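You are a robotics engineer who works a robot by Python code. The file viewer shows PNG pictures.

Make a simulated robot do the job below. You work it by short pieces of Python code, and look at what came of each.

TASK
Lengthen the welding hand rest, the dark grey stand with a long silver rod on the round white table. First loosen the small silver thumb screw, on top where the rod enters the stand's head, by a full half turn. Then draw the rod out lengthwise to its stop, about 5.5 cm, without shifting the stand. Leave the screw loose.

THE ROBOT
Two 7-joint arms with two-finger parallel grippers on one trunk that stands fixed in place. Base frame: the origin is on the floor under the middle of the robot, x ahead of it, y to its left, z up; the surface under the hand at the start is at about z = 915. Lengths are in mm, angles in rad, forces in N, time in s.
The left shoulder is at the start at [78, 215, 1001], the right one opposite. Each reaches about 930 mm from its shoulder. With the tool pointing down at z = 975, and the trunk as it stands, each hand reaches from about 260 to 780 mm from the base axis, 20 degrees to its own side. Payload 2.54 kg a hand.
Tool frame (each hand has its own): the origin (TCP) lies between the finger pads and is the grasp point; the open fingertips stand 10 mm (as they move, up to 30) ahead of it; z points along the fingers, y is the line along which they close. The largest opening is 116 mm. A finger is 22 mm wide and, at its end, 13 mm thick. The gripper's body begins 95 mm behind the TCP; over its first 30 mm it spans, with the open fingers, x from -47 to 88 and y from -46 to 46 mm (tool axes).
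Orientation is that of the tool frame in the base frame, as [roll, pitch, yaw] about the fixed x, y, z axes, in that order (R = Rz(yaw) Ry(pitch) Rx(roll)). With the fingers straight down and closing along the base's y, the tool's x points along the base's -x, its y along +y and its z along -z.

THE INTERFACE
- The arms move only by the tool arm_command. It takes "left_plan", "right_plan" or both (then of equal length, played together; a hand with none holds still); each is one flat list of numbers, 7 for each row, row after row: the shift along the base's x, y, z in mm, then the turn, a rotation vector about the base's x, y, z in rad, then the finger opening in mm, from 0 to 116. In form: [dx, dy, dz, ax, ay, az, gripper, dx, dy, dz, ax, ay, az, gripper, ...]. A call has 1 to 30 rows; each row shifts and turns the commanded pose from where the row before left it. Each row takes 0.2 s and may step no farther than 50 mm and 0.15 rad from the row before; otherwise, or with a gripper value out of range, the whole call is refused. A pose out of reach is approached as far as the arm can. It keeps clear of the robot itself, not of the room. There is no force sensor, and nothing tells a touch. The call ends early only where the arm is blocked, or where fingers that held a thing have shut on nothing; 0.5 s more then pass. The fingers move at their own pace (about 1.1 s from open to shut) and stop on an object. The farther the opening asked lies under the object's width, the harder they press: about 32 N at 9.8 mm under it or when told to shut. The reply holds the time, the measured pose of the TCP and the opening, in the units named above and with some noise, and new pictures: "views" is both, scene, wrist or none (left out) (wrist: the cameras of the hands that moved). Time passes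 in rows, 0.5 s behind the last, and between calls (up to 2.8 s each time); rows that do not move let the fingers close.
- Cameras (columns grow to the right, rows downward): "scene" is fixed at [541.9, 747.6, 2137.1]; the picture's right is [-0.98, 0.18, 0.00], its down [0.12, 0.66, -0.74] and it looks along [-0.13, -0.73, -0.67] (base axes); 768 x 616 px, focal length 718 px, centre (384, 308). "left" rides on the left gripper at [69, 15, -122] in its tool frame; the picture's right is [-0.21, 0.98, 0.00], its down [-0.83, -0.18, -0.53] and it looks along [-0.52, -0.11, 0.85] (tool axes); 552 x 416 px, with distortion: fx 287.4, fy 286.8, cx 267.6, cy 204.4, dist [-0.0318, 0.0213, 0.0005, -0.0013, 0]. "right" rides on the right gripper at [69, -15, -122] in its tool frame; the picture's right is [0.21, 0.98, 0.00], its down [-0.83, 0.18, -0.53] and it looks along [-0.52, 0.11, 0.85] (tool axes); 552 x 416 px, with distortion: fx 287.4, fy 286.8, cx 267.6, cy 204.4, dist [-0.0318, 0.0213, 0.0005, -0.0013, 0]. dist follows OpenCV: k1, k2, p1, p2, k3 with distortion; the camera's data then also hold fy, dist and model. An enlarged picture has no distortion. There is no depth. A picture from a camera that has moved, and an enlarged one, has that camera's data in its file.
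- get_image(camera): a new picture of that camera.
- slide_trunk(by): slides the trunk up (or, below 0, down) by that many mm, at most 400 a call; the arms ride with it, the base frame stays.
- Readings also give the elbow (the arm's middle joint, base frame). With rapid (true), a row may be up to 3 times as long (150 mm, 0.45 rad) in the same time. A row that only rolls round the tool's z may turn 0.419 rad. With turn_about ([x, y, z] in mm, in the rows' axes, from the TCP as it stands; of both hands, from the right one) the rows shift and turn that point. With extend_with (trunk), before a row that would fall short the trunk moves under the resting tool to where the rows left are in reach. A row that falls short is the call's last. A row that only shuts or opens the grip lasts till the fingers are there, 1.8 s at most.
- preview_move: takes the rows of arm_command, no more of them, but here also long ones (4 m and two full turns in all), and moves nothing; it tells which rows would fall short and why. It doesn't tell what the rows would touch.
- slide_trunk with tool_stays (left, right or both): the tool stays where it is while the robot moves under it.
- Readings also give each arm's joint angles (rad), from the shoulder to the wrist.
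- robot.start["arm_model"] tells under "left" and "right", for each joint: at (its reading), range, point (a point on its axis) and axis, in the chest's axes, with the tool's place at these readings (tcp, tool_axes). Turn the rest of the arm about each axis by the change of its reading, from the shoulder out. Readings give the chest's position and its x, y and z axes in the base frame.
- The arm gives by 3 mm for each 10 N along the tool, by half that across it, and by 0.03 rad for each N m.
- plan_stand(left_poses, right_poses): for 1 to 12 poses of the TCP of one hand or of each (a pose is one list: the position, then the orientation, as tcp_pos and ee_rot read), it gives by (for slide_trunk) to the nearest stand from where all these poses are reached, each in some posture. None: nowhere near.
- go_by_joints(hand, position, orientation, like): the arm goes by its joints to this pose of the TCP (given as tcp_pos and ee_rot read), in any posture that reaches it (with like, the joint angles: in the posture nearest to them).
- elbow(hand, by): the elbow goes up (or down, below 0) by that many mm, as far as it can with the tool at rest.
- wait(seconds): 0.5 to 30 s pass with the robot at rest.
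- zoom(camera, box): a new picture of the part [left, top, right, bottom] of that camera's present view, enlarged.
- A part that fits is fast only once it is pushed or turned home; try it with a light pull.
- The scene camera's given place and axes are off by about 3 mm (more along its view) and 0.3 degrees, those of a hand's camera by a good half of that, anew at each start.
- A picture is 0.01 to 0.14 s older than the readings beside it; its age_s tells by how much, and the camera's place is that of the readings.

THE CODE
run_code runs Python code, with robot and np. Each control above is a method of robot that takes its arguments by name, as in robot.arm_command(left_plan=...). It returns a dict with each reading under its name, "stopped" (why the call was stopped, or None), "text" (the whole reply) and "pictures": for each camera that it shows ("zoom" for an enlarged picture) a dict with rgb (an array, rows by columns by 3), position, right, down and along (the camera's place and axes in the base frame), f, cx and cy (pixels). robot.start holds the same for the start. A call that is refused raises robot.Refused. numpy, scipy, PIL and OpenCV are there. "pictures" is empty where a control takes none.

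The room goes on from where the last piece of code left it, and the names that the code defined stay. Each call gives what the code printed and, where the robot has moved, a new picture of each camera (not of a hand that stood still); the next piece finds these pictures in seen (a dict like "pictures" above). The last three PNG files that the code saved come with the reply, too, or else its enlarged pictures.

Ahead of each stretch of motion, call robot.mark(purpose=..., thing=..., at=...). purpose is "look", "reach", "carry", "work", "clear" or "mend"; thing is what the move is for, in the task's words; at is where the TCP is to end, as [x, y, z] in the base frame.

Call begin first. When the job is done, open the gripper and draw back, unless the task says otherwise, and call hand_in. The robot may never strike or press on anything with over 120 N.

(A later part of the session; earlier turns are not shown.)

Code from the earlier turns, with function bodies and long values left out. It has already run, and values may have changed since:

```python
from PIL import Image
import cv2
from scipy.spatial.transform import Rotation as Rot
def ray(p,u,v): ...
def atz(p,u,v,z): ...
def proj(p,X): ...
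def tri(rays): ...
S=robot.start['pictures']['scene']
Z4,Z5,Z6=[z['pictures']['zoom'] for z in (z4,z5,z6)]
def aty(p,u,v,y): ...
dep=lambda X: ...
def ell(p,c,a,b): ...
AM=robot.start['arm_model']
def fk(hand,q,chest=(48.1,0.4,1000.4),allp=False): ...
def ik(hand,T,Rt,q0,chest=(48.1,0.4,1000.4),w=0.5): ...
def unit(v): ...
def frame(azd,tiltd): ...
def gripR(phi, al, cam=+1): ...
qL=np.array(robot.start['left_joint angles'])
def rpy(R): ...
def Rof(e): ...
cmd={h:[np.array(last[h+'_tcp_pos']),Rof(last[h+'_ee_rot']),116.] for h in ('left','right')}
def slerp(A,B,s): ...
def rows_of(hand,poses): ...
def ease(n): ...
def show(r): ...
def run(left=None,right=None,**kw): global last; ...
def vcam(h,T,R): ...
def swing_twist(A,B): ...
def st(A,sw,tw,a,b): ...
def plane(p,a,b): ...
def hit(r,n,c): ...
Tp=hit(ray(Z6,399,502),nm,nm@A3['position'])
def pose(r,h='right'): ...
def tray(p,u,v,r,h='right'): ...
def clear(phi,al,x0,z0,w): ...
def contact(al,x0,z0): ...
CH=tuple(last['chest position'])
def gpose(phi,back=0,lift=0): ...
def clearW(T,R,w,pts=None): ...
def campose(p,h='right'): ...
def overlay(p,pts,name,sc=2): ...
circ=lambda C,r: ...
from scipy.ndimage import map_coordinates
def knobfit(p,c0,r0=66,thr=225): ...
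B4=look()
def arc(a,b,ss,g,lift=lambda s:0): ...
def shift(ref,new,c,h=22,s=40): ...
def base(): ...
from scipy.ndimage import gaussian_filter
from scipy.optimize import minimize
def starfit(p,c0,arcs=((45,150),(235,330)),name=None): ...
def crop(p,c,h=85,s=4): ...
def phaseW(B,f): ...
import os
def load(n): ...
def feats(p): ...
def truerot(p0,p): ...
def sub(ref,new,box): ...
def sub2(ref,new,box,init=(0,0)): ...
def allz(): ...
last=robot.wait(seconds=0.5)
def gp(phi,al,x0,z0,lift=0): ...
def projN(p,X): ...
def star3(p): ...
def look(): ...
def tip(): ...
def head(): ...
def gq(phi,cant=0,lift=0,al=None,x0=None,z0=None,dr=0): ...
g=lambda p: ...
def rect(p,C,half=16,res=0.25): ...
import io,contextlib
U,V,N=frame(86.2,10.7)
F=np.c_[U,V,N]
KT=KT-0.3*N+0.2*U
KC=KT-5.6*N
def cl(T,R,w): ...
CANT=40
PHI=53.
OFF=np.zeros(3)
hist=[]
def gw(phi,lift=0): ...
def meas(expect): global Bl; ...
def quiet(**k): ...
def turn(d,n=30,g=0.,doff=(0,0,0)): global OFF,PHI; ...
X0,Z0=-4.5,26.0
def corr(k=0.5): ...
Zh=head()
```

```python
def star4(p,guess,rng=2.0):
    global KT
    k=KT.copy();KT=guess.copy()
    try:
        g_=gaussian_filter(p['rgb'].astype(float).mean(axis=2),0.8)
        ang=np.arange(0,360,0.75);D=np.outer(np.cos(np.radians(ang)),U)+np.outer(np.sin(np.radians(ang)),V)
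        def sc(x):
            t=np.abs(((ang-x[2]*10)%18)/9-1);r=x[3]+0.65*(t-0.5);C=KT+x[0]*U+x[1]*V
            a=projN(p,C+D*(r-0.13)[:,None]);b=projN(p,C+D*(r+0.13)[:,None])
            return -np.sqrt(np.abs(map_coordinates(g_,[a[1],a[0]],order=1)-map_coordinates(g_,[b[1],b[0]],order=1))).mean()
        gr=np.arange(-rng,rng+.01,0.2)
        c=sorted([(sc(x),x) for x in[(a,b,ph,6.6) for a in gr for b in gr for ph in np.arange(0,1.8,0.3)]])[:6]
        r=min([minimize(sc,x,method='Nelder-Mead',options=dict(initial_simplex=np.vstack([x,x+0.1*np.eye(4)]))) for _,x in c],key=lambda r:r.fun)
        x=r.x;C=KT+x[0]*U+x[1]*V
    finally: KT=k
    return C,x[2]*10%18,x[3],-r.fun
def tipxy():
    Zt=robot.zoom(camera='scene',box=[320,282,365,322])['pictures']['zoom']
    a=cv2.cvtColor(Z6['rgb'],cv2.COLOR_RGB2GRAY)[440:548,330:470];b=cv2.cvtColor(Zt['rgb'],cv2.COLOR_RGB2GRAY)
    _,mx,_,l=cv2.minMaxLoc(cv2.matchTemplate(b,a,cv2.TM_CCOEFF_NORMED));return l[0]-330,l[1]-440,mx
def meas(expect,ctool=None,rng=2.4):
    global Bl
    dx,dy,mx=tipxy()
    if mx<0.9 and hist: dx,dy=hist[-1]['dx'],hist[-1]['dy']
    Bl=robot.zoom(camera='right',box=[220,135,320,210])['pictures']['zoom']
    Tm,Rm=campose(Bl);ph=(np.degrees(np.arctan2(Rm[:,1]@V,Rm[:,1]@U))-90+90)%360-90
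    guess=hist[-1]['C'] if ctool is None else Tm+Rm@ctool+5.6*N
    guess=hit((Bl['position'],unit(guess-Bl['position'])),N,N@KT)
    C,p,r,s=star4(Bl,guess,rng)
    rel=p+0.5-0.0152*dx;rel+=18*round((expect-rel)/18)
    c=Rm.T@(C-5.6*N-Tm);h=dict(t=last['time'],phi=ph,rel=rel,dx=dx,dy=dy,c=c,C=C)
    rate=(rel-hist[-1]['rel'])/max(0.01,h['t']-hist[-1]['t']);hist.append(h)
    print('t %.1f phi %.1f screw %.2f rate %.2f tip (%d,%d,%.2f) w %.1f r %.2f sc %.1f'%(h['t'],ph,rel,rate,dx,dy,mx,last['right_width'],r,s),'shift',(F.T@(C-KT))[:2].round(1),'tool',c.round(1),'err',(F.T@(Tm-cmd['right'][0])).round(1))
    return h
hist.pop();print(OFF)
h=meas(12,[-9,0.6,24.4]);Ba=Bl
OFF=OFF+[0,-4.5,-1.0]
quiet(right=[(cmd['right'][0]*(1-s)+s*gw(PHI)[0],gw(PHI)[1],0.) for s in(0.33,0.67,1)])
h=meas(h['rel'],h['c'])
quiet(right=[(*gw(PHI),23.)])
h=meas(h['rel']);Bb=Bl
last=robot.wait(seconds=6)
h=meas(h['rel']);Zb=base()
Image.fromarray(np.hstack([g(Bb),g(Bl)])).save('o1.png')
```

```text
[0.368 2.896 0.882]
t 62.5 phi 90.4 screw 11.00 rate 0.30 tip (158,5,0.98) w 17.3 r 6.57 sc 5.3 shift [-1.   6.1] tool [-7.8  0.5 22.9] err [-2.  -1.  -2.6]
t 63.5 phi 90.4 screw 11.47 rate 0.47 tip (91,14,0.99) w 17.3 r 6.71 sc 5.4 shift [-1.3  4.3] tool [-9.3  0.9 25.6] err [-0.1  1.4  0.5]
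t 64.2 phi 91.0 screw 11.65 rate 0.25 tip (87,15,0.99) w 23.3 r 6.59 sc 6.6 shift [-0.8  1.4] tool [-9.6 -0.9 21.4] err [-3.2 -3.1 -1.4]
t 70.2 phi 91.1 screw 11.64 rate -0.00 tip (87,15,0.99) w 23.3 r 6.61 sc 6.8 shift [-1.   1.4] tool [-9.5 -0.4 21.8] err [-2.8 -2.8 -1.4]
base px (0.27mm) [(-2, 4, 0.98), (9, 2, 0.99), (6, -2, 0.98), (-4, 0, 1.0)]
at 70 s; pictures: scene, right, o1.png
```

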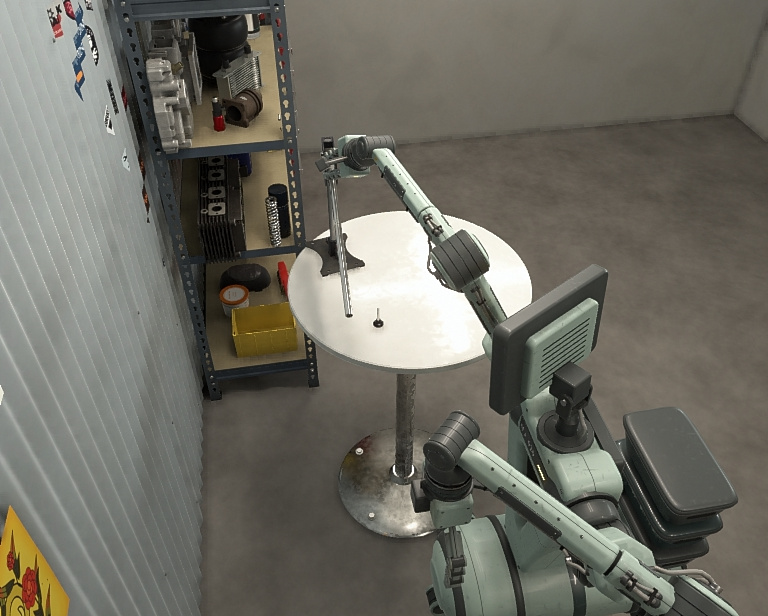

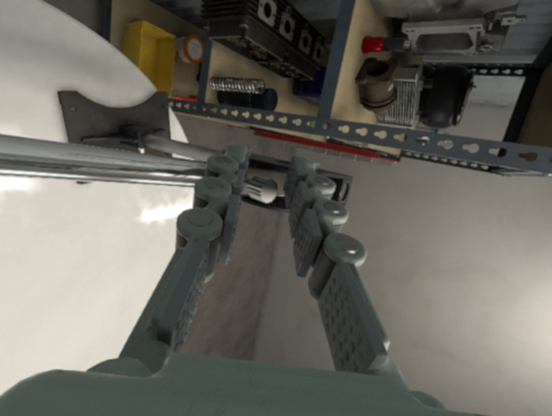

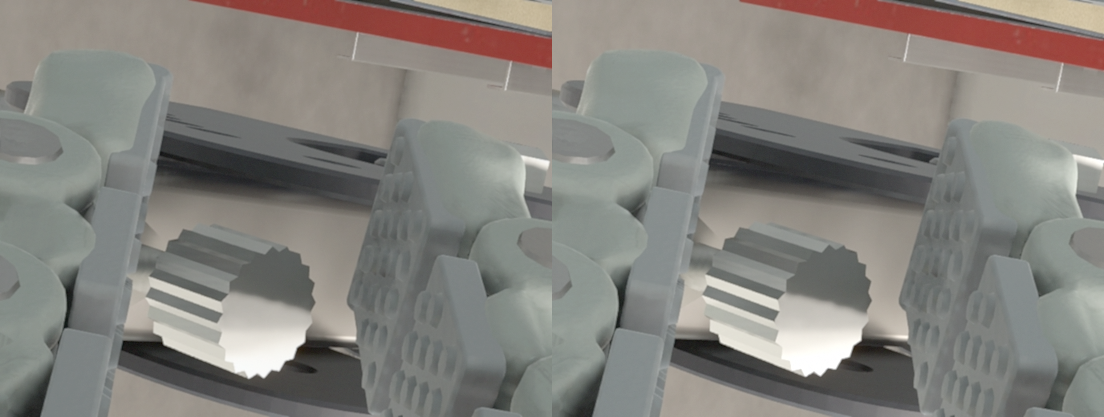

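```python
import time
def meas(expect,ctool=None,rng=2.0):
    global Bl
    dx,dy,mx=tipxy()
    if mx<0.9 and hist: dx,dy=hist[-1]['dx'],hist[-1]['dy']
    Bl=robot.zoom(camera='right',box=[220,135,320,210])['pictures']['zoom']
    Tm,Rm=campose(Bl);ph=(np.degrees(np.arctan2(Rm[:,1]@V,Rm[:,1]@U)))%360-90
    guess=Tm+Rm@(hist[-1]['c'] if ctool is None else ctool)+5.6*N
    C,p,r,s=star4(Bl,guess,rng)
    C=Bl['position']+(C-Bl['position'])*6.63/r
    rel=p+0.5-0.0152*dx;rel+=18*round((expect-rel)/18)
    c=Rm.T@(C-5.6*N-Tm);h=dict(t=last['time'],phi=ph,rel=rel,dx=dx,dy=dy,c=c,C=C,sc=s,ih=(p-ph)%18)
    rate=(rel-hist[-1]['rel'])/max(0.01,h['t']-hist[-1]['t']);hist.append(h)
    print('t %.1f phi %.1f screw %.2f rate %.2f ih %.2f tip (%d,%d,%.2f) w %.1f sc %.1f'%(h['t'],ph,rel,rate,h['ih'],dx,dy,mx,last['right_width'],s),'tool',c.round(1),'err',(F.T@(Tm-cmd['right'][0])).round(1))
    return h
def recentre():
    global KC,KT,OFF
    cmd['right'][0]=campose(Bl)[0]
    KC=cmd['right'][0]+cmd['right'][1]@(hist[-1]['c']-[0,0.65,0]);KT=KC+5.6*N;OFF=np.zeros(3)
h=meas(11.6);recentre();print(KT)
X0,Z0=-3.,26.
robot.mark(purpose='work',thing='small silver thumb screw',at=[float(x) for x in gw(155)[0]])
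p0=cmd['right'][0].copy()
quiet(right=[(p0*(1-s)+s*gw(PHI)[0],gw(PHI)[1],23.) for s in(0.4,0.8,1)])
h=meas(11.6,[X0,0.65,Z0],3)
print('fingers',shift(B4,Bl,(175,105),35,65),shift(B4,Bl,(395,270),30,70))
```

```text
t 70.2 phi 91.1 screw 11.65 rate 1.48 ih 11.41 tip (87,15,0.99) w 23.3 sc 6.6 tool [-9.9 -0.3 22.4] err [-2.8 -2.8 -1.4]
[ 398.181 -712.661 1263.991]
t 71.1 phi 91.1 screw 11.73 rate 0.08 ih 11.50 tip (87,15,0.99) w 23.3 sc 5.5 tool [-3.5  0.1 27. ] err [0.4 1.4 0.5]
fingers (-49, -15, 0.63) (43, 4, 0.71)
at 71 s; pictures: scene, right, 173_zoom.png, 175_zoom.png, 176_zoom.png
```

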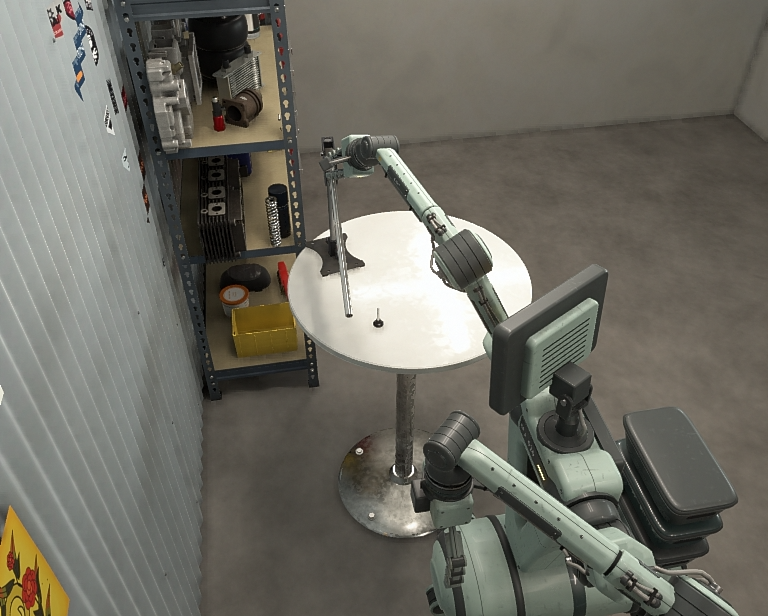

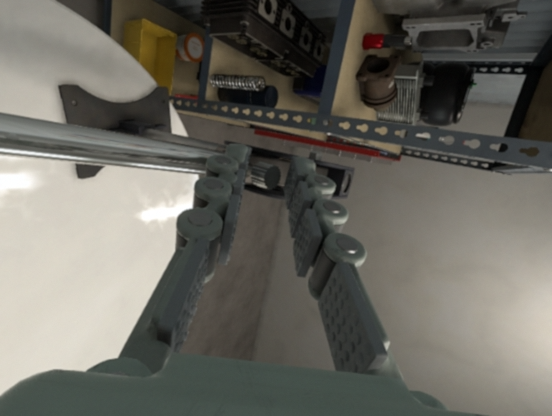

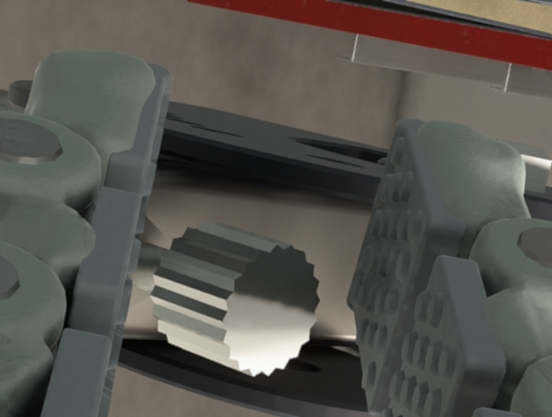

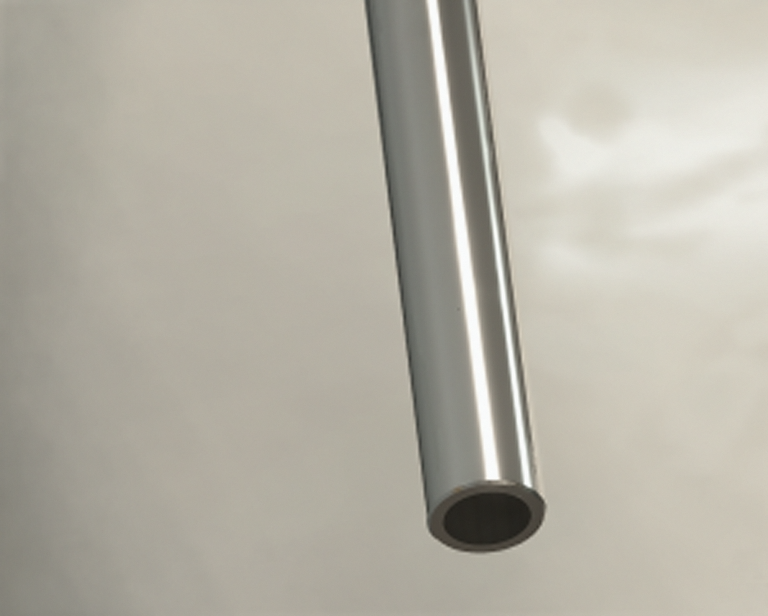

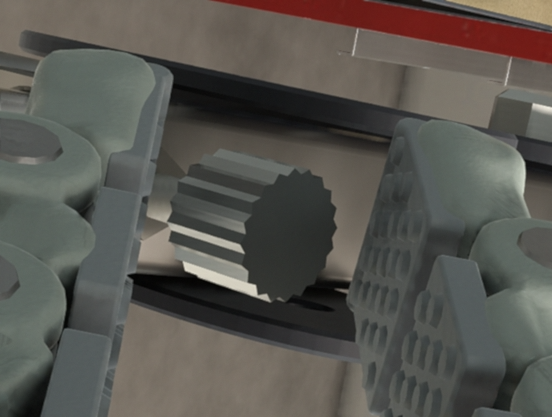

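```python
OFF=np.array([0.2,0,-0.6])
quiet(right=[(*gw(PHI),23.),(*gw(PHI),2.)])
h=meas(11.7)
t0=time.time()
def turn(d,n=30,g=0.,doff=(0,0,0)):
    global PHI,OFF
    o=OFF.copy();P=[]
    for i in range(n):
        OFF=o+np.array(doff)*(i+1)/n;P.append((*gw(PHI+d*(i+1)/n),g))
    quiet(right=P);PHI+=d
    return meas(hist[-1]['rel']+min(d*0.6,8))
turn(4.5,g=2.);print(time.time()-t0)
turn(4.5,g=6.5)
Image.fromarray(g(Bl)).save('o1.png')
```

```text
t 72.2 phi 91.0 screw 11.77 rate 0.04 ih 11.61 tip (87,16,0.99) w 17.0 sc 4.3 tool [-2.8  0.8 25.8] err [-0.4  0.4  0.3]
t 78.3 phi 95.2 screw 13.70 rate 0.32 ih 9.35 tip (86,18,0.98) w 17.0 sc 4.2 tool [-3.   0.8 25.8] err [ 0.5  0.9 -0.4]
7.105771064758301
t 84.6 phi 99.9 screw 15.84 rate 0.34 ih 6.42 tip (65,25,0.98) w 17.0 sc 4.1 tool [-3.3  0.8 25.8] err [ 0.6  0.5 -0.1]
at 85 s; pictures: scene, right, o1.png
```

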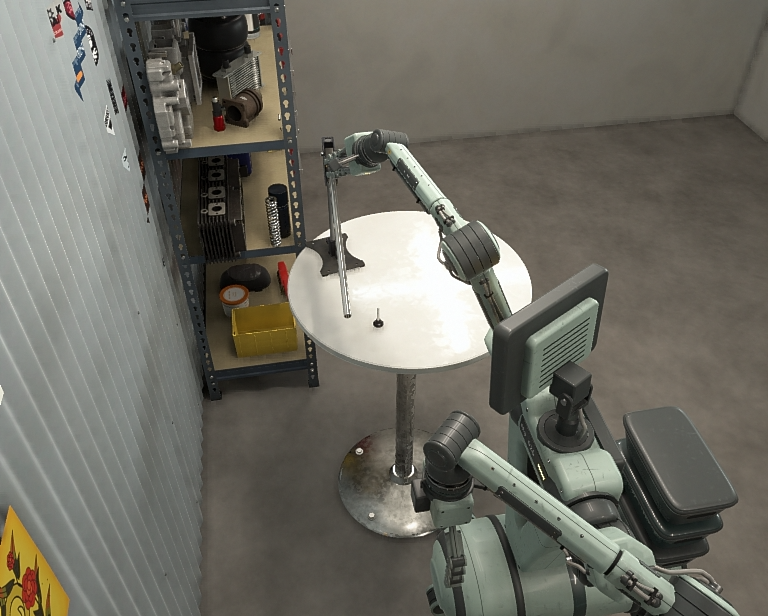

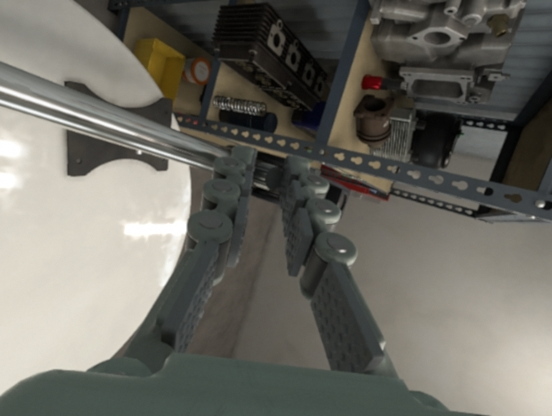

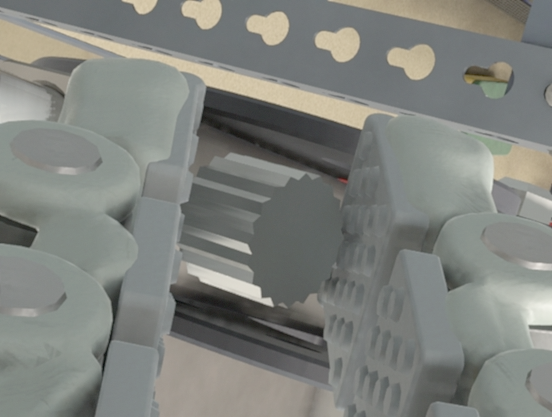

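```python
BF=[(159,213),(310,501),(598,431),(500,125),(665,440),(245,530),(95,228)]
BX=np.array([atz(Z5,*c,917) for c in BF]);BC=np.array([393.4,-826.,917])
TIP0=Tp.copy()
def standpose(Zb,dx=None,dy=None):
    A=[];b=[]
    for c,X in zip(BF,BX):
        s=shift(Z5,Zb,c,18,36)
        if s[2]<0.93: continue
        r=sub2(Z5,Zb,(c[0]-18,c[1]-18,c[0]+18,c[1]+18),s[:2])
        if r is None or abs(r[0]-s[0])>1.5 or abs(r[1]-s[1])>1.5: r=s
        d=atz(Z5,c[0]+r[0],c[1]+r[1],917)-X;q=X-BC
        A+=[[1,0,-q[1]],[0,1,q[0]]];b+=[d[0],d[1]]
    if len(A)<4: return None
    x=np.linalg.lstsq(np.array(A),np.array(b),rcond=None)[0];res=np.abs(np.array(A)@x-b).max()
    out=dict(x=x[0],y=x[1],yaw=np.degrees(x[2]),n=len(A)//2,res=res)
    if dx is not None:
        X=BC+Rot.from_rotvec([0,0,x[2]]).apply(TIP0-BC)+[x[0],x[1],0]
        e=np.array([dx,dy])-(proj(Z6,X)-proj(Z6,TIP0));out['rx']=e[0];out['ry']=e[1]
    return {k:round(float(v),2) for k,v in out.items()}
def stand():
    dx,dy,mx=tipxy();Zb=robot.zoom(camera='scene',box=[300,222,370,282])['pictures']['zoom']
    return standpose(Zb,dx,dy)
print(stand())
print('per mm along U',proj(Z6,TIP0+U)-proj(Z6,TIP0),'along -N',proj(Z6,TIP0-N)-proj(Z6,TIP0))
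for f in sorted(os.listdir('pics')):
    if f.endswith('scene.json'):
        p=load(f[:-5]);r=sub2(S,p,(334,303,356,324));print(f,None if r is None else (r[:2]*15.4).round(1))
```

```text
{'x': -0.93, 'y': 0.95, 'yaw': 0.73, 'n': 7.0, 'res': 0.39, 'rx': 7.3, 'ry': 24.94}
per mm along U [0.604 6.092] along -N [0.18 4.56]
000_scene.json [-4.9 -0.5]
001_scene.json [-4.8 -0.3]
013_scene.json [-4.9 -0.8]
017_scene.json [-2.8  2.9]
026_scene.json [ 0.8 -1.1]
032_scene.json [ 1.1 -1.4]
039_scene.json [2.8 0.8]
045_scene.json [17.4  4.5]
051_scene.json [17.7  4.8]
061_scene.json [17.1  4.3]
067_scene.json [17.2  5.7]
073_scene.json [17.4  5.9]
078_scene.json [ 4.6 -2.5]
084_scene.json [25.3  7.4]
092_scene.json [25.9  8. ]
097_scene.json [19.6  7.9]
102_scene.json [55.4  5.7]
107_scene.json [33.3  5.1]
112_scene.json [6.2 0.6]
119_scene.json [ 9.4 12.6]
123_scene.json [25.6 18.9]
125_scene.json [25.9 18.8]
130_scene.json [23.3 20. ]
136_scene.json [62.7 18.5]
149_scene.json [15.4 21.4]
158_scene.json None
171_scene.json None
177_scene.json None
187_scene.json None
at 85 s; pictures: 188_zoom.png, 189_zoom.png
```

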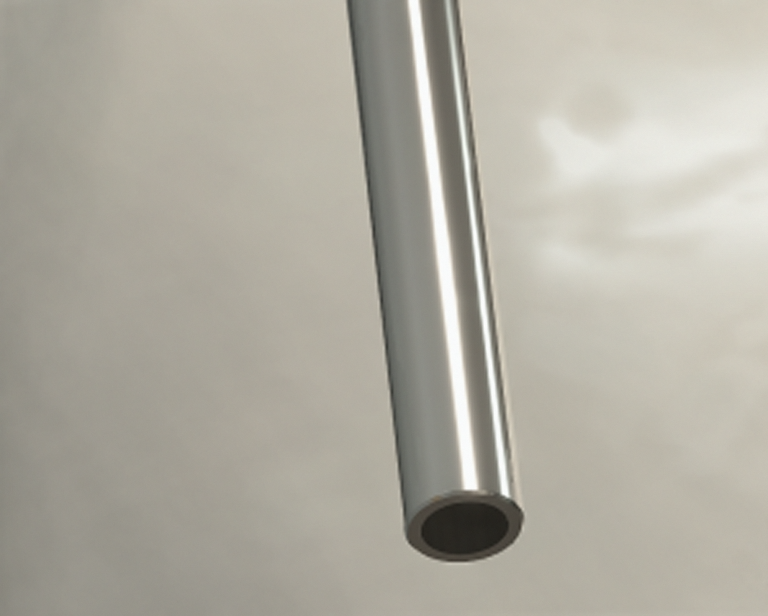

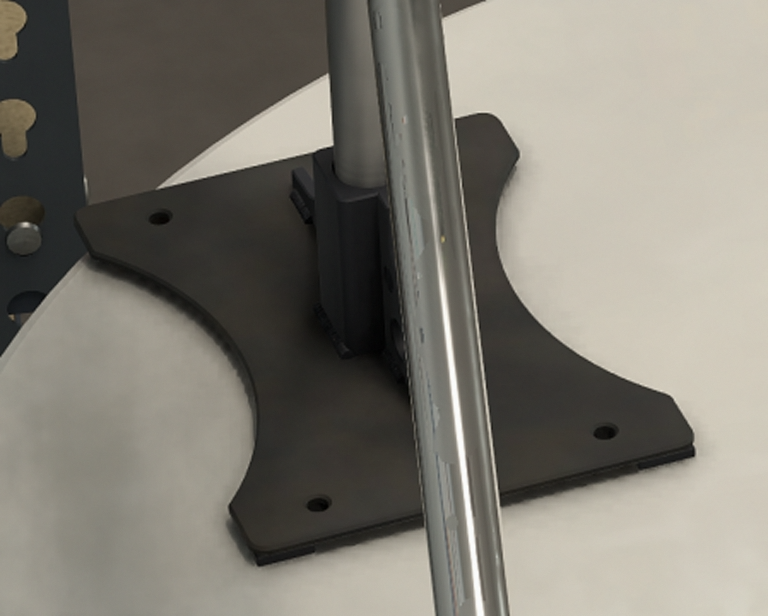

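```python
Bp=Bl
turn(4.5,g=12.8);print(sub(Bp,Bl,(20,120,120,190)),sub(Bp,Bl,(465,210,550,275)));Bq=Bl
turn(4.5,g=0.);print(sub(Bp,Bl,(20,120,120,190)),sub(Bp,Bl,(465,210,550,275)))
print(stand())
Image.fromarray(np.hstack([g(Bq),g(Bl)])).save('o1.png')
```

```text
t 90.7 phi 104.9 screw 16.98 rate 0.19 ih 2.00 tip (29,33,0.98) w 17.7 sc 4.2 tool [-3.7  0.8 25.6] err [ 1.9 -1.5 -0.8]
[-2.58 -0.53  0.89] [2.44 0.24 0.93]
t 96.9 phi 109.2 screw 18.56 rate 0.25 ih 17.00 tip (10,39,0.97) w 17.2 sc 4.1 tool [-3.7  0.7 25. ] err [ 2.1 -0.9 -0.8]
[-0.45  0.06  0.83] [ 0.3  -0.1   0.88]
{'x': -1.93, 'y': 1.61, 'yaw': -0.28, 'n': 7.0, 'res': 1.88, 'rx': 12.6, 'ry': 31.24}
at 97 s; pictures: scene, right, o1.png
```

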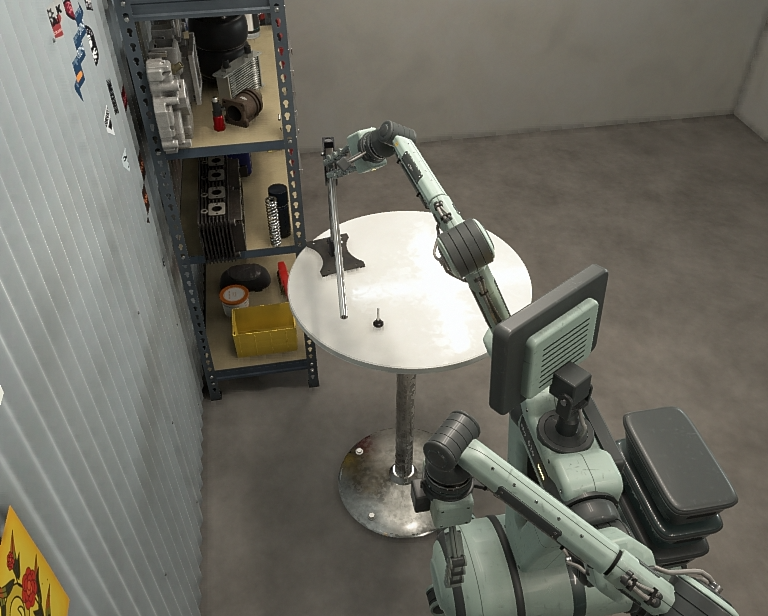

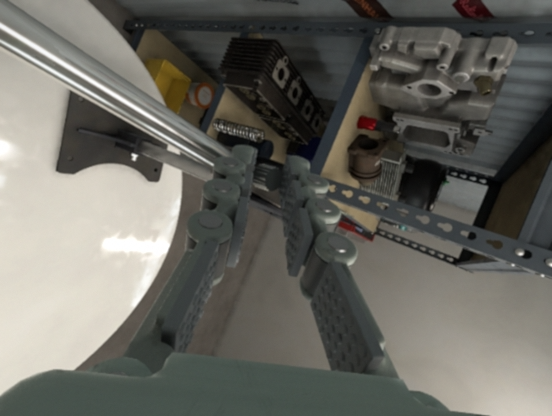

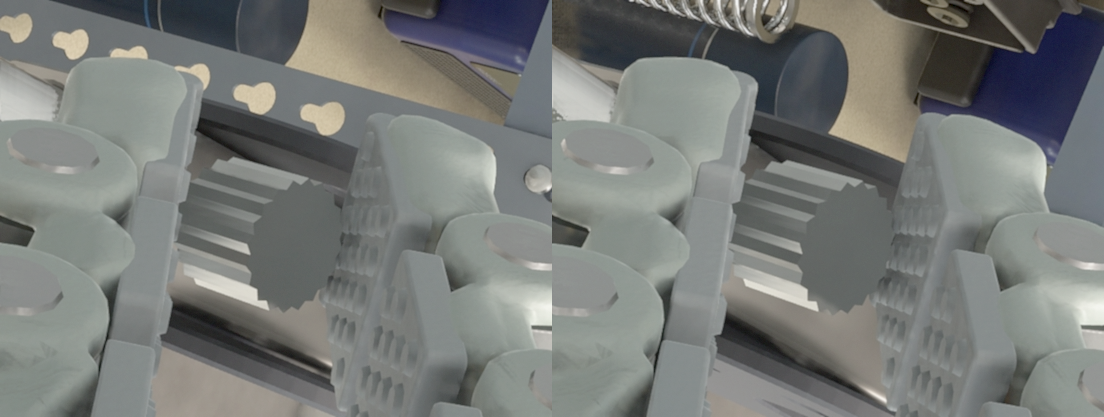

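```python
def standpose(Zb,dx=None,dy=None):
    L=[]
    for c,X in zip(BF,BX):
        s=shift(Z5,Zb,c,18,36)
        if s[2]<0.93: continue
        r=sub2(Z5,Zb,(c[0]-18,c[1]-18,c[0]+18,c[1]+18),s[:2])
        if r is None or abs(r[0]-s[0])>1.5 or abs(r[1]-s[1])>1.5: r=s
        d=atz(Z5,c[0]+r[0],c[1]+r[1],917)-X;q=X-BC
        L.append(([[1,0,-q[1]],[0,1,q[0]]],d[:2]))
    if len(L)<2: return None
    while True:
        A=np.vstack([l[0] for l in L]);b=np.hstack([l[1] for l in L])
        x=np.linalg.lstsq(A,b,rcond=None)[0];res=np.linalg.norm((A@x-b).reshape(-1,2),axis=1)
        if res.max()<0.25 or len(L)<=3: break
        L.pop(res.argmax())
    out=dict(x=x[0],y=x[1],yaw=np.degrees(x[2]),res=res.max())
    if dx is not None:
        X=BC+Rot.from_rotvec([0,0,x[2]]).apply(TIP0-BC)+[x[0],x[1],0]
        e=np.array([dx,dy])-(proj(Z6,X)-proj(Z6,TIP0));out['rx']=e[0];out['ry']=e[1]
    return {k:round(float(v),1) for k,v in out.items()}
def st_():
    return standpose(robot.zoom(camera='scene',box=[300,222,370,282])['pictures']['zoom'],hist[-1]['dx'],hist[-1]['dy'])
def bad(h): return h['c'][0]<-7.5 or h['c'][0]>3 or h['c'][2]>28 or abs(h['dx'])>130 or last['right_width']<16.5 or h['rate']>0.52 or last['stopped']
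for i in range(6):
    h=turn(3.4,doff=(-0.5,0,0.3) if i<3 else (0,0,0));print('      ',st_())
    if bad(h): break
Image.fromarray(g(Bl)).save('o1.png')
```

```text
t 102.9 phi 112.8 screw 20.23 rate 0.28 ih 14.44 tip (-34,49,0.96) w 17.2 sc 4.0 tool [-4.1  0.7 25.2] err [ 3.8 -1.9 -0.3]
       {'x': -2.8, 'y': 2.7, 'yaw': -0.8, 'res': 0.1, 'rx': -0.5, 'ry': 34.0}
Traceback (most recent call last):
  File "code53", line 27, in <module>
    if bad(h): break
       ~~~^^^
  File "code53", line 24, in bad
    def bad(h): return h['c'][0]<-7.5 or h['c'][0]>3 or h['c'][2]>28 or abs(h['dx'])>130 or last['right_width']<16.5 or h['rate']>0.52 or last['stopped']
                                                                                                                        ~^^^^^^^^
KeyError: 'rate'
at 103 s; pictures: scene, right, 200_zoom.png, 201_zoom.png, 202_zoom.png
```

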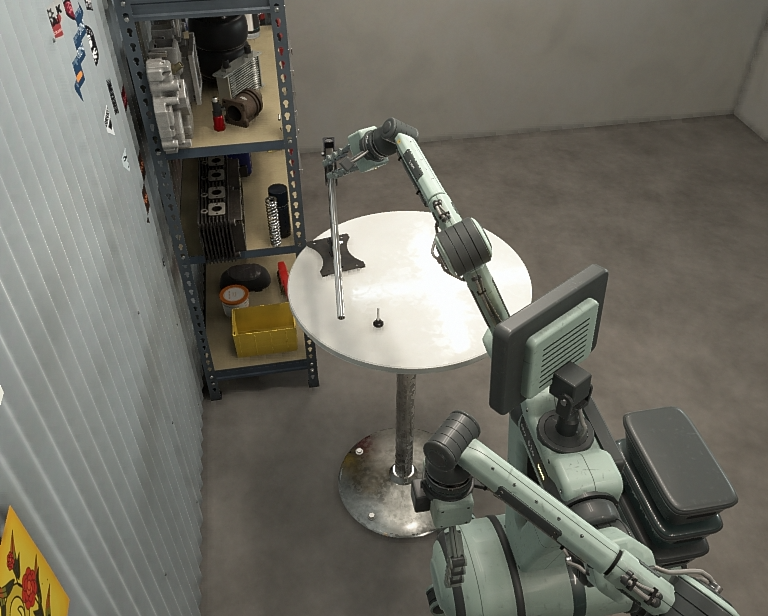

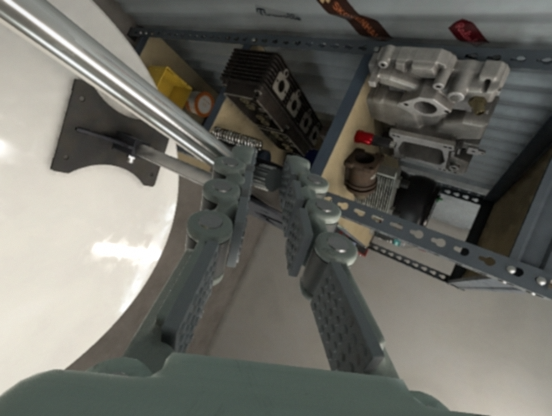

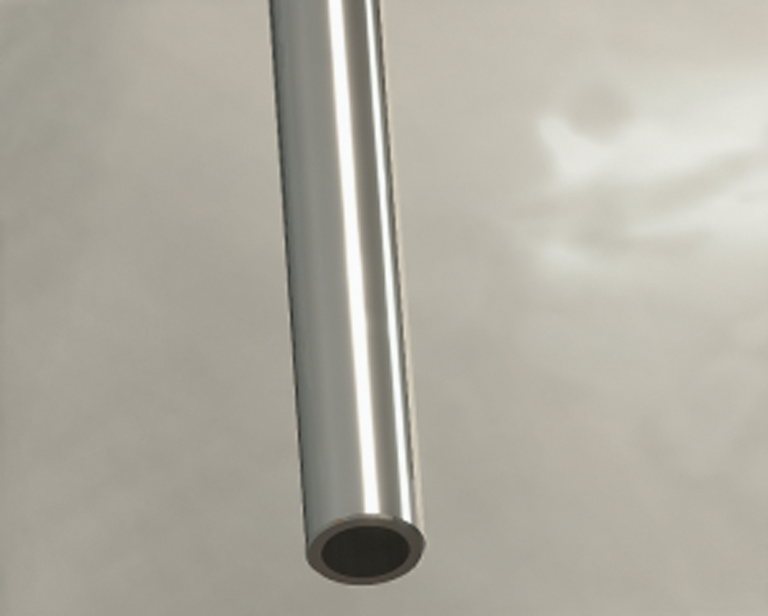

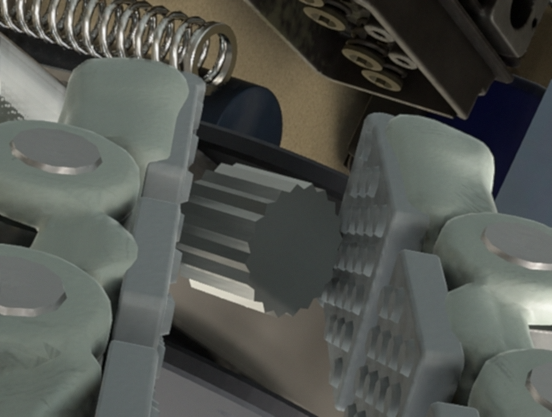

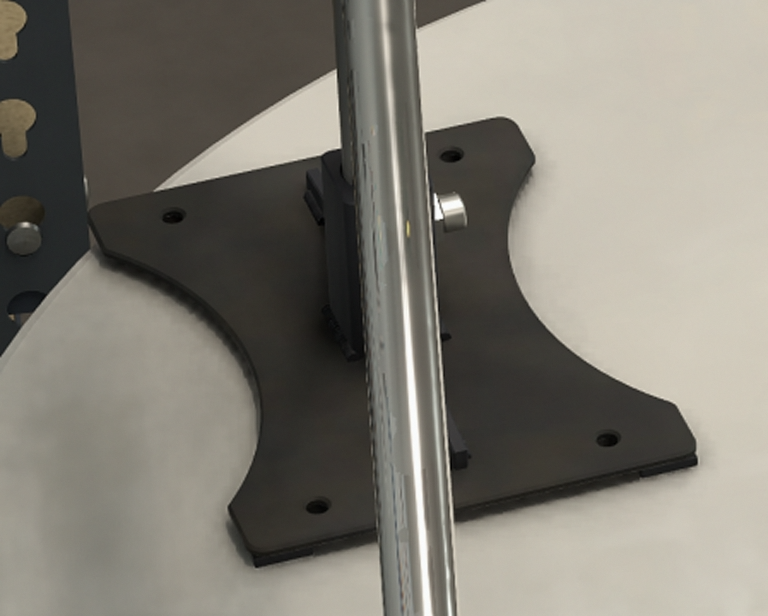

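```python
show(last);print(last['text'])
for h in hist[-8:]: print(h['t'],h['C'])
Zh=head()
# left-hand options near the rod's end
tipP=TIP0+[4,3,-7.5];print(tipP)
def lgrip(gam,psi,cam):
    w=np.cos(np.radians(psi))*N+np.sin(np.radians(psi))*V
    z=-(np.cos(np.radians(gam))*U+np.sin(np.radians(gam))*w);x=cam*(np.cos(np.radians(gam))*w-np.sin(np.radians(gam))*U)
    return np.c_[x,np.cross(z,x),z]
RL=cmd['left'][1];pL=cmd['left'][0]
for gam,psi in((0,0),(0,-45),(0,-90),(20,-90),(30,-60),(30,-90),(45,-60),(45,-45),(30,-120)):
  for cam in(1,-1):
    R=lgrip(gam,psi,cam);T=tipP-20*U-12*R[:,2];q=qL.copy();em=0
    for s in np.linspace(0.1,1,10):
        q,e=ik('left',pL+(T-pL)*s,slerp(RL,R,s),q,CH);em=max(em,e)
    P=fk('left',q,CH,True)[2]
    print(gam,psi,cam,'turn %.2f'%Rot.from_matrix(R@RL.T).magnitude(),round(em,1),round(e,1),q.round(2),'elb',P[3].round(),'wr',P[5].round())
```

```text
time 102.9
stopped None
right [389.5, -694.7, 1274.2] [2.244, -0.151, 0.596] w 17.2 q [2.728, -0.038, 1.644, 1.482, 1.002, 0.932, -2.152] elb [220.2, -222.0, 1372.6]
   err [ 2.256  2.461 -0.848] [-0.014 -0.007  0.   ]
left [356.0, 213.9, 1179.5] [-3.141, -0.001, 3.141] w 116.1 q [-0.122, 2.389, 0.862, 1.812, -0.585, 1.822, -2.332] elb [123.0, 442.6, 1311.7]
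   err [-0.1 -0.9  0.7] [0. 0. 0.]
chest [47.2, -1.3, 1049.9]
time: 102.9
left_tcp_pos: [356.0, 213.9, 1179.5]
left_ee_rot: [-3.141, -0.001, 3.141]
left_width: 116.1
left_joint angles: [-0.122, 2.389, 0.862, 1.812, -0.585, 1.822, -2.332]
left_elbow: [123.0, 442.6, 1311.7]
right_tcp_pos: [389.5, -694.7, 1274.2]
right_ee_rot: [2.244, -0.151, 0.596]
right_width: 17.2
right_joint angles: [2.728, -0.038, 1.644, 1.482, 1.002, 0.932, -2.152]
right_elbow: [220.2, -222.0, 1372.6]
right joints allow a turn about the tool's z of: [5.236, -1.047]
trunk travel left (down, up): [-287.0, 2.0]
chest position: [47.2, -1.3, 1049.9]
chest axes: [[1.0, 0.0, 0.0004], [0.0, 1.0, 0.0004], [-0.0004, -0.0004, 1.0]]
70.2 [ 398.501 -713.246 1264.652]
71.1 [ 397.044 -713.112 1264.08 ]
72.2 [ 398.207 -713.355 1264.86 ]
78.3 [ 397.471 -712.544 1263.78 ]
84.6 [ 397.598 -712.596 1264.114]
90.7 [ 399.246 -711.694 1263.225]
96.9 [ 398.473 -711.118 1263.495]
102.9 [ 399.391 -710.198 1263.953]
head px (0.24mm) [-5.55 -2.5   0.11] None
[ 434.054 -311.718 1148.531]
0 0 1 turn 2.17 146.3 146.3 [-1.15  2.57  1.4   2.09  1.46  0.25 -2.68] elb [ 357.  389. 1171.] wr [ 412.   55. 1138.]
0 0 -1 turn 2.24 146.3 146.3 [-1.15  2.57  1.4   2.09 -1.68 -0.25 -2.68] elb [ 357.  389. 1171.] wr [ 412.   55. 1138.]
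0 -45 1 turn 2.61 146.3 146.3 [-1.15  2.57  1.4   2.09  1.46  0.25 -1.9 ] elb [ 357.  389. 1171.] wr [ 412.   55. 1138.]
0 -45 -1 turn 1.90 146.3 146.3 [-1.15  2.57  1.4   2.09 -1.68 -0.25 -1.9 ] elb [ 357.  389. 1171.] wr [ 412.   55. 1138.]
0 -90 1 turn 3.10 146.3 146.3 [-1.15  2.57  1.4   2.09  1.46  0.25 -1.11] elb [ 357.  389. 1171.] wr [ 412.   55. 1138.]
0 -90 -1 turn 1.76 155.6 155.6 [-1.15  2.57  1.53  2.06  0.27  0.09 -3.  ] elb [ 357.  389. 1173.] wr [ 407.   53. 1181.]
20 -90 1 turn 2.83 172.9 172.9 [-1.15  2.57  1.37  1.99  0.78  0.48 -0.48] elb [ 358.  390. 1171.] wr [ 447.   62. 1140.]
20 -90 -1 turn 1.79 183.8 183.8 [-1.15  2.57  1.51  1.95  0.26  0.41 -3.  ] elb [ 357.  389. 1173.] wr [ 442.   60. 1188.]
30 -60 1 turn 2.38 180.4 180.4 [-1.15  2.57  1.44  1.94  0.28  0.52 -0.5 ] elb [ 357.  389. 1172.] wr [ 456.   63. 1170.]
30 -60 -1 turn 1.77 193.2 193.2 [-1.15  2.57  1.59  1.98 -0.25  0.43 -3.  ] elb [ 356.  389. 1175.] wr [ 424.   57. 1212.]
30 -90 1 turn 2.70 193.8 193.8 [-1.15  2.57  1.36  1.95  0.65  0.61 -0.38] elb [ 358.  390. 1170.] wr [ 461.   66. 1142.]
30 -90 -1 turn 1.83 205.0 205.0 [-1.15  2.57  1.5   1.91  0.26  0.55 -3.  ] elb [ 357.  389. 1173.] wr [ 456.   64. 1192.]
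45 -60 1 turn 2.19 213.9 213.9 [-1.15  2.57  1.47  1.88  0.11  0.71 -0.37] elb [ 357.  389. 1172.] wr [ 470.   68. 1184.]
45 -60 -1 turn 1.78 227.0 227.0 [-1.15  2.57  1.62  1.92 -0.25  0.64 -3.  ] elb [ 356.  389. 1175.] wr [ 437.   63. 1227.]
45 -45 1 turn 2.05 203.8 203.8 [-1.15  2.57  1.52  1.89 -0.11  0.65 -0.38] elb [ 357.  389. 1173.] wr [ 459.   65. 1200.]
45 -45 -1 turn 1.75 215.9 215.9 [-1.15  2.57  1.65  1.97 -0.5   0.59 -3.  ] elb [ 356.  389. 1176.] wr [ 418.   59. 1231.]
30 -120 1 turn 3.04 202.2 202.2 [-1.15  2.57  1.29  1.99  1.    0.67 -0.21] elb [ 358.  390. 1169.] wr [ 453.   67. 1116.]
30 -120 -1 turn 1.99 208.2 208.2 [-1.15  2.57  1.37  1.92  0.75  0.65 -3.  ] elb [ 358.  390. 1171.] wr [ 468.   68. 1148.]
at 103 s; pictures: 204_zoom.png
```

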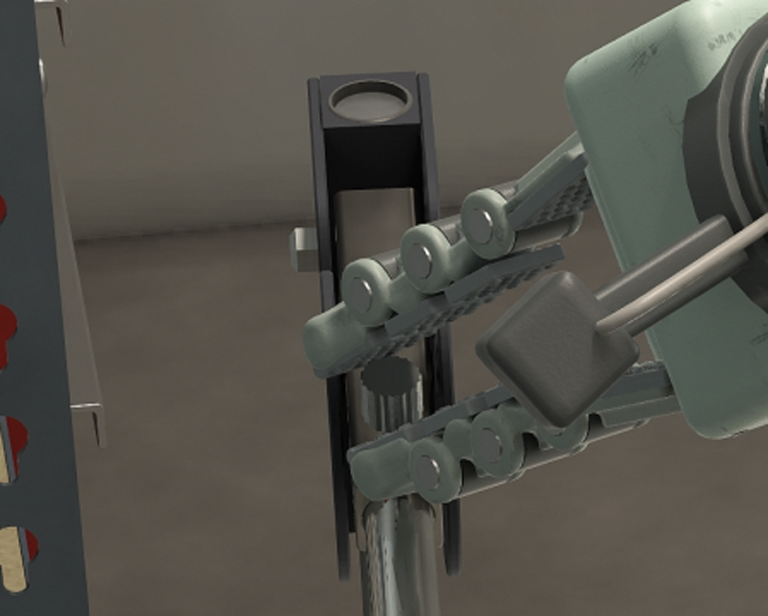

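```python
rg=np.array(AM['left']['range']);rng_=np.random.default_rng(0)
qr=np.array(last['right_joint angles']);RP=[]
q=np.array([2.199,-0.023,1.363,1.114,0.546,1.189,-0.548])
for phi in(45,60,80):
    q,e=ik('right',*gw(phi),q,CH);P=fk('right',q,CH,True)[2];RP+=list(np.linspace(P[1],P[3],10))+list(np.linspace(P[3],P[5],10))
RP=np.array(RP)
def lclear(q):
    T,R,P=fk('left',q,CH,True)
    sp=[(p,45) for p in list(np.linspace(P[1],P[3],8))+list(np.linspace(P[3],P[5],8))]+[(P[3],60),(P[5],55)]+[(T+R@[0,0,z],r) for z,r in((0,35),(-50,45),(-115,55),(-170,48))]+[(T+R@[72,15,-130],25),(T+R@[-50,0,-130],35)]
    return min(np.linalg.norm(RP-p,axis=1).min()-r-55 for p,r in sp)
sols={}
for gam,psi in((0,0),(0,-45),(0,-90),(25,-90),(45,-90),(45,-60),(60,-60),(30,-135),(30,180)):
  for cam in(1,-1):
    R=lgrip(gam,psi,cam);T=tipP-20*U-12*R[:,2];L=[]
    for k in range(14):
        q0=np.r_[1.6,-0.1,rng_.uniform(-2,2),1.4,rng_.uniform(-2.5,2.5),rng_.uniform(-1,1),rng_.uniform(-2.5,2.5)]
        q,e=ik('left',T,R,q0,CH)
        if e<1: L.append((min(np.min(q-rg[:,0]),np.min(rg[:,1]-q)),q))
    if not L: print(gam,psi,cam,'none');continue
    m,q=max(L,key=lambda a:a[0]);P=fk('left',q,CH,True)[2];sols[gam,psi,cam]=L
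    print(gam,psi,cam,'m %.2f'%m,q.round(2),'elb',P[3].round(),'wr',P[5].round(),'clear %.0f'%lclear(q))
```

```text
0 0 1 m 0.56 [ 1.66  0.16 -1.5   1.71 -2.04 -0.14  0.57] elb [ 426.  250. 1081.] wr [ 449.  -89. 1106.] clear 26
0 0 -1 m 0.55 [ 1.59  0.15 -1.44  1.71  0.69  0.09  0.93] elb [ 427.  248. 1060.] wr [ 449.  -89. 1106.] clear 37
0 -45 1 m 0.55 [ 1.59  0.15 -1.43  1.71  0.67  0.09 -1.41] elb [ 427.  248. 1060.] wr [ 449.  -89. 1106.] clear 46
0 -45 -1 m 0.52 [ 2.    0.12 -1.86  1.71  1.62  0.48  1.13] elb [ 399.  237. 1190.] wr [ 449.  -89. 1106.] clear 46
0 -90 1 m 0.56 [ 1.73  0.16 -1.58  1.71  1.31  0.21 -1.15] elb [ 423.  250. 1105.] wr [ 449.  -89. 1106.] clear 43
0 -90 -1 m 0.54 [ 1.91  0.14 -1.77  1.71  1.56  0.4   1.91] elb [ 408.  244. 1164.] wr [ 449.  -89. 1106.] clear 46
25 -90 1 m 0.40 [ 1.64  0.   -1.5   1.25  0.19  0.82 -0.11] elb [ 427.  197. 1078.] wr [ 551. -119. 1111.] clear 65
25 -90 -1 m 0.29 [ 1.31 -0.11 -1.    1.25  2.52 -0.9   0.36] elb [415. 161. 971.] wr [ 552. -119. 1111.] clear 65
45 -90 1 m 0.09 [ 1.61 -0.32 -1.34  0.63 -0.03  1.47  0.02] elb [ 404.   88. 1069.] wr [ 618. -172. 1120.] clear 69
45 -90 -1 m 0.00 [ 1.44 -0.4  -0.82  0.63 -0.62  1.53 -2.95] elb [ 394.   65. 1023.] wr [ 618. -172. 1120.] clear 69
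45 -60 1 m 0.18 [ 1.81 -0.22 -1.45  0.77 -0.16  1.36 -0.24] elb [ 405.  118. 1132.] wr [ 596. -154. 1206.] clear 55
45 -60 -1 m 0.12 [ 2.09 -0.28 -2.11  0.77 -2.52 -1.42 -0.53] elb [ 370.  101. 1207.] wr [ 596. -154. 1206.] clear 55
60 -60 1 none
60 -60 -1 none
30 -135 1 m 0.35 [ 1.61 -0.05 -1.69  1.27  0.85  0.96  0.03] elb [ 427.  178. 1062.] wr [ 533. -144. 1027.] clear 71
30 -135 -1 m 0.31 [ 1.25 -0.09 -1.2   1.27  0.06  0.79 -2.67] elb [409. 164. 947.] wr [ 533. -144. 1027.] clear 71
30 180 1 m 0.35 [ 1.11 -0.05 -1.26  1.57  0.77  0.44  0.4 ] elb [393. 180. 900.] wr [ 445. -144.  991.] clear 70
30 180 -1 m 0.34 [ 1.74 -0.06 -1.91  1.57 -1.46 -1.06  0.08] elb [ 423.  177. 1102.] wr [ 445. -145.  991.] clear 70
at 103 s; pictures: none, as the robot has not moved
```

```python
RLg=lgrip(25,-90,1);TLg=tipP-15*U-RLg@[0,0,16];TLp=TLg-95*RLg[:,2]
qL=np.array(last['left_joint angles'])
for seed in([1.64,0.1,-1.5,1.5,0.19,0.7,-0.11],[2.0,0.1,-1.9,1.5,0.6,0.7,-0.3],[1.2,0.1,-1.0,1.5,-0.3,0.7,0.1]):
    q1,e=ik('left',TLp,RLg,np.array(seed),CH);print(q1,e,TLp)
    for s in np.linspace(0,1,9):
        T,R,P=fk('left',qL+(q1-qL)*s,CH,True);d=unit(TLp-pL);print('  ',T.round(),'off %.0f'%np.linalg.norm(np.cross(T-pL,d)),'elb',P[3].round(),'wr',P[5].round())
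print(robot.preview_move(left_plan=rows_of('left',[(TLp,RLg,45.)]))['text'])
print(proj(vcam('left',TLp,RLg),tipP),proj(vcam('left',TLg,RLg),KT))
```

```text
[ 1.614  0.193 -1.511  1.281  0.173  0.985 -0.099] 0.0007174029050621443 [ 486.436 -230.9   1132.638]
   [ 356.  216. 1179.] off 0 elb [ 123.  444. 1313.] wr [ 355.  216. 1414.]
   [ 369.  281. 1191.] off 31 elb [  77.  509. 1241.] wr [ 349.  382. 1403.]
   [ 391.  330. 1184.] off 66 elb [  66.  551. 1150.] wr [ 353.  511. 1329.]
   [ 433.  346. 1165.] off 113 elb [  97.  565. 1058.] wr [ 395.  571. 1222.]
   [ 490.  314. 1146.] off 161 elb [162. 550. 988.] wr [ 474.  547. 1124.]
   [ 546.  225. 1143.] off 188 elb [247. 507. 953.] wr [ 562.  447. 1067.]
   [ 572.   86. 1154.] off 172 elb [331. 440. 959.] wr [ 623.  294. 1058.]
   [ 550.  -77. 1160.] off 105 elb [ 395.  356. 1002.] wr [ 634.  125. 1076.]
   [ 486. -231. 1133.] off 0 elb [ 425.  263. 1067.] wr [ 599.  -29. 1093.]
[ 1.835  0.168 -1.854  1.281  0.597  1.07  -0.343] 0.0008304513073172353 [ 486.436 -230.9   1132.638]
   [ 356.  216. 1179.] off 0 elb [ 123.  444. 1313.] wr [ 355.  216. 1414.]
   [ 359.  280. 1192.] off 22 elb [  72.  510. 1240.] wr [ 348.  390. 1399.]
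   [ 376.  325. 1189.] off 50 elb [  62.  552. 1146.] wr [ 355.  520. 1318.]
   [ 415.  337. 1177.] off 92 elb [  99.  565. 1055.] wr [ 405.  570. 1205.]
   [ 472.  301. 1169.] off 137 elb [173. 548. 992.] wr [ 491.  528. 1111.]
   [ 527.  208. 1174.] off 162 elb [264. 502. 971.] wr [ 578.  410. 1065.]
   [ 550.   66. 1186.] off 147 elb [347. 433. 997.] wr [ 627.  251. 1064.]
   [ 529.  -94. 1180.] off 87 elb [ 402.  348. 1058.] wr [ 628.   94. 1081.]
   [ 486. -231. 1133.] off 0 elb [ 416.  255. 1136.] wr [ 599.  -29. 1093.]
[ 1.363  0.127 -1.116  1.281 -0.348  1.008  0.214] 0.0008151737086154749 [ 486.436 -230.9   1132.638]
   [ 356.  216. 1179.] off 0 elb [ 123.  444. 1313.] wr [ 355.  216. 1414.]
   [ 377.  286. 1190.] off 40 elb [  82.  511. 1240.] wr [ 349.  377. 1405.]
   [ 405.  342. 1175.] off 84 elb [  73.  552. 1147.] wr [ 352.  506. 1335.]
   [ 449.  362. 1144.] off 138 elb [  99.  565. 1051.] wr [ 389.  572. 1231.]
   [ 507.  331. 1111.] off 192 elb [158. 548. 972.] wr [ 461.  561. 1128.]
   [ 564.  242. 1097.] off 222 elb [237. 501. 924.] wr [ 548.  474. 1060.]
   [ 593.  103. 1106.] off 203 elb [319. 430. 913.] wr [ 617.  327. 1040.]
   [ 569.  -65. 1127.] off 127 elb [385. 341. 937.] wr [ 638.  149. 1060.]
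   [ 486. -231. 1133.] off 0 elb [422. 242. 987.] wr [ 599.  -29. 1093.]
left hand would fall short: row 1 (row 1: joint 2, 6 at its end (1 is at the shoulder); short by 390.0 mm and 2.321 rad; another posture of the arm reaches the last pose; with extend_with the robot looks for a place from which the rows are in reach)
[269.162 138.836] [269.363 -59.16 ]
at 103 s; pictures: scene
```

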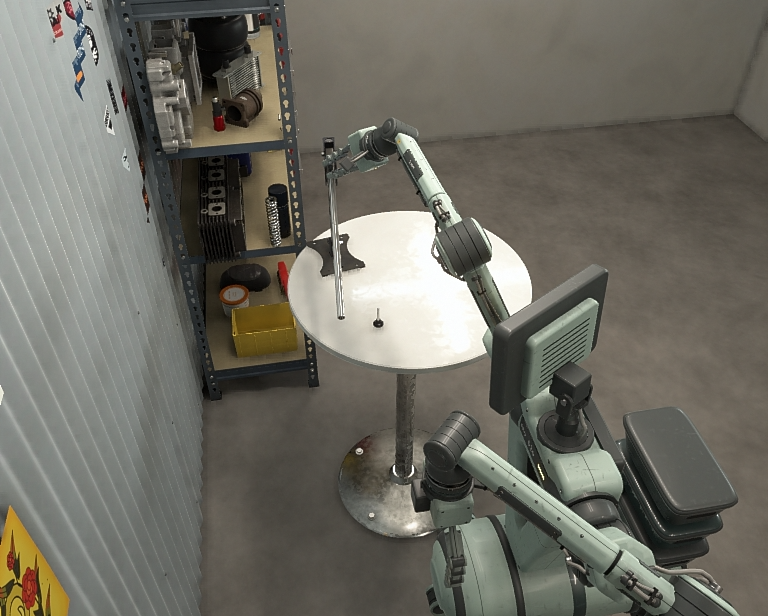

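```python
robot.mark(purpose='clear',thing='small silver thumb screw',at=[float(x) for x in gw(PHI)[0]])
quiet(right=[(*gw(PHI),24.)]);h=meas(20.3);print(st_())
robot.mark(purpose='reach',thing='long silver rod',at=[float(x) for x in TLg])
last=robot.go_by_joints(hand='left',position=[float(x) for x in TLp],orientation=[float(x) for x in rpy(RLg)],like=[1.835,0.168,-1.854,1.281,0.597,1.07,-0.343])
cmd['left']=[TLp.copy(),RLg.copy(),116.];show(last)
h=meas(20.3);print(st_())
L1=robot.zoom(camera='left',box=[200,80,340,185])['pictures']['zoom']
Zt=robot.zoom(camera='scene',box=[290,280,390,370])['pictures']['zoom']
print(proj(L1,tipP))
```

```text
t 103.8 phi 112.9 screw 20.19 rate -0.04 ih 14.28 tip (-33,49,0.96) w 24.3 sc 4.5 tool [-5.9  1.2 24.9] err [ 5.7 -3.  -0.3]
{'x': -2.8, 'y': 2.7, 'yaw': -0.9, 'res': 0.1, 'rx': 1.0, 'ry': 33.9}
Traceback (most recent call last):
  File "code57", line 5, in <module>
    last=robot.go_by_joints(hand='left',position=[float(x) for x in TLp],orientation=[float(x) for x in rpy(RLg)],like=[1.835,0.168,-1.854,1.281,0.597,1.07,-0.343])
Refused: it found no way there; nothing moved
at 104 s; pictures: scene, right, 208_zoom.png, 209_zoom.png, 210_zoom.png
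```

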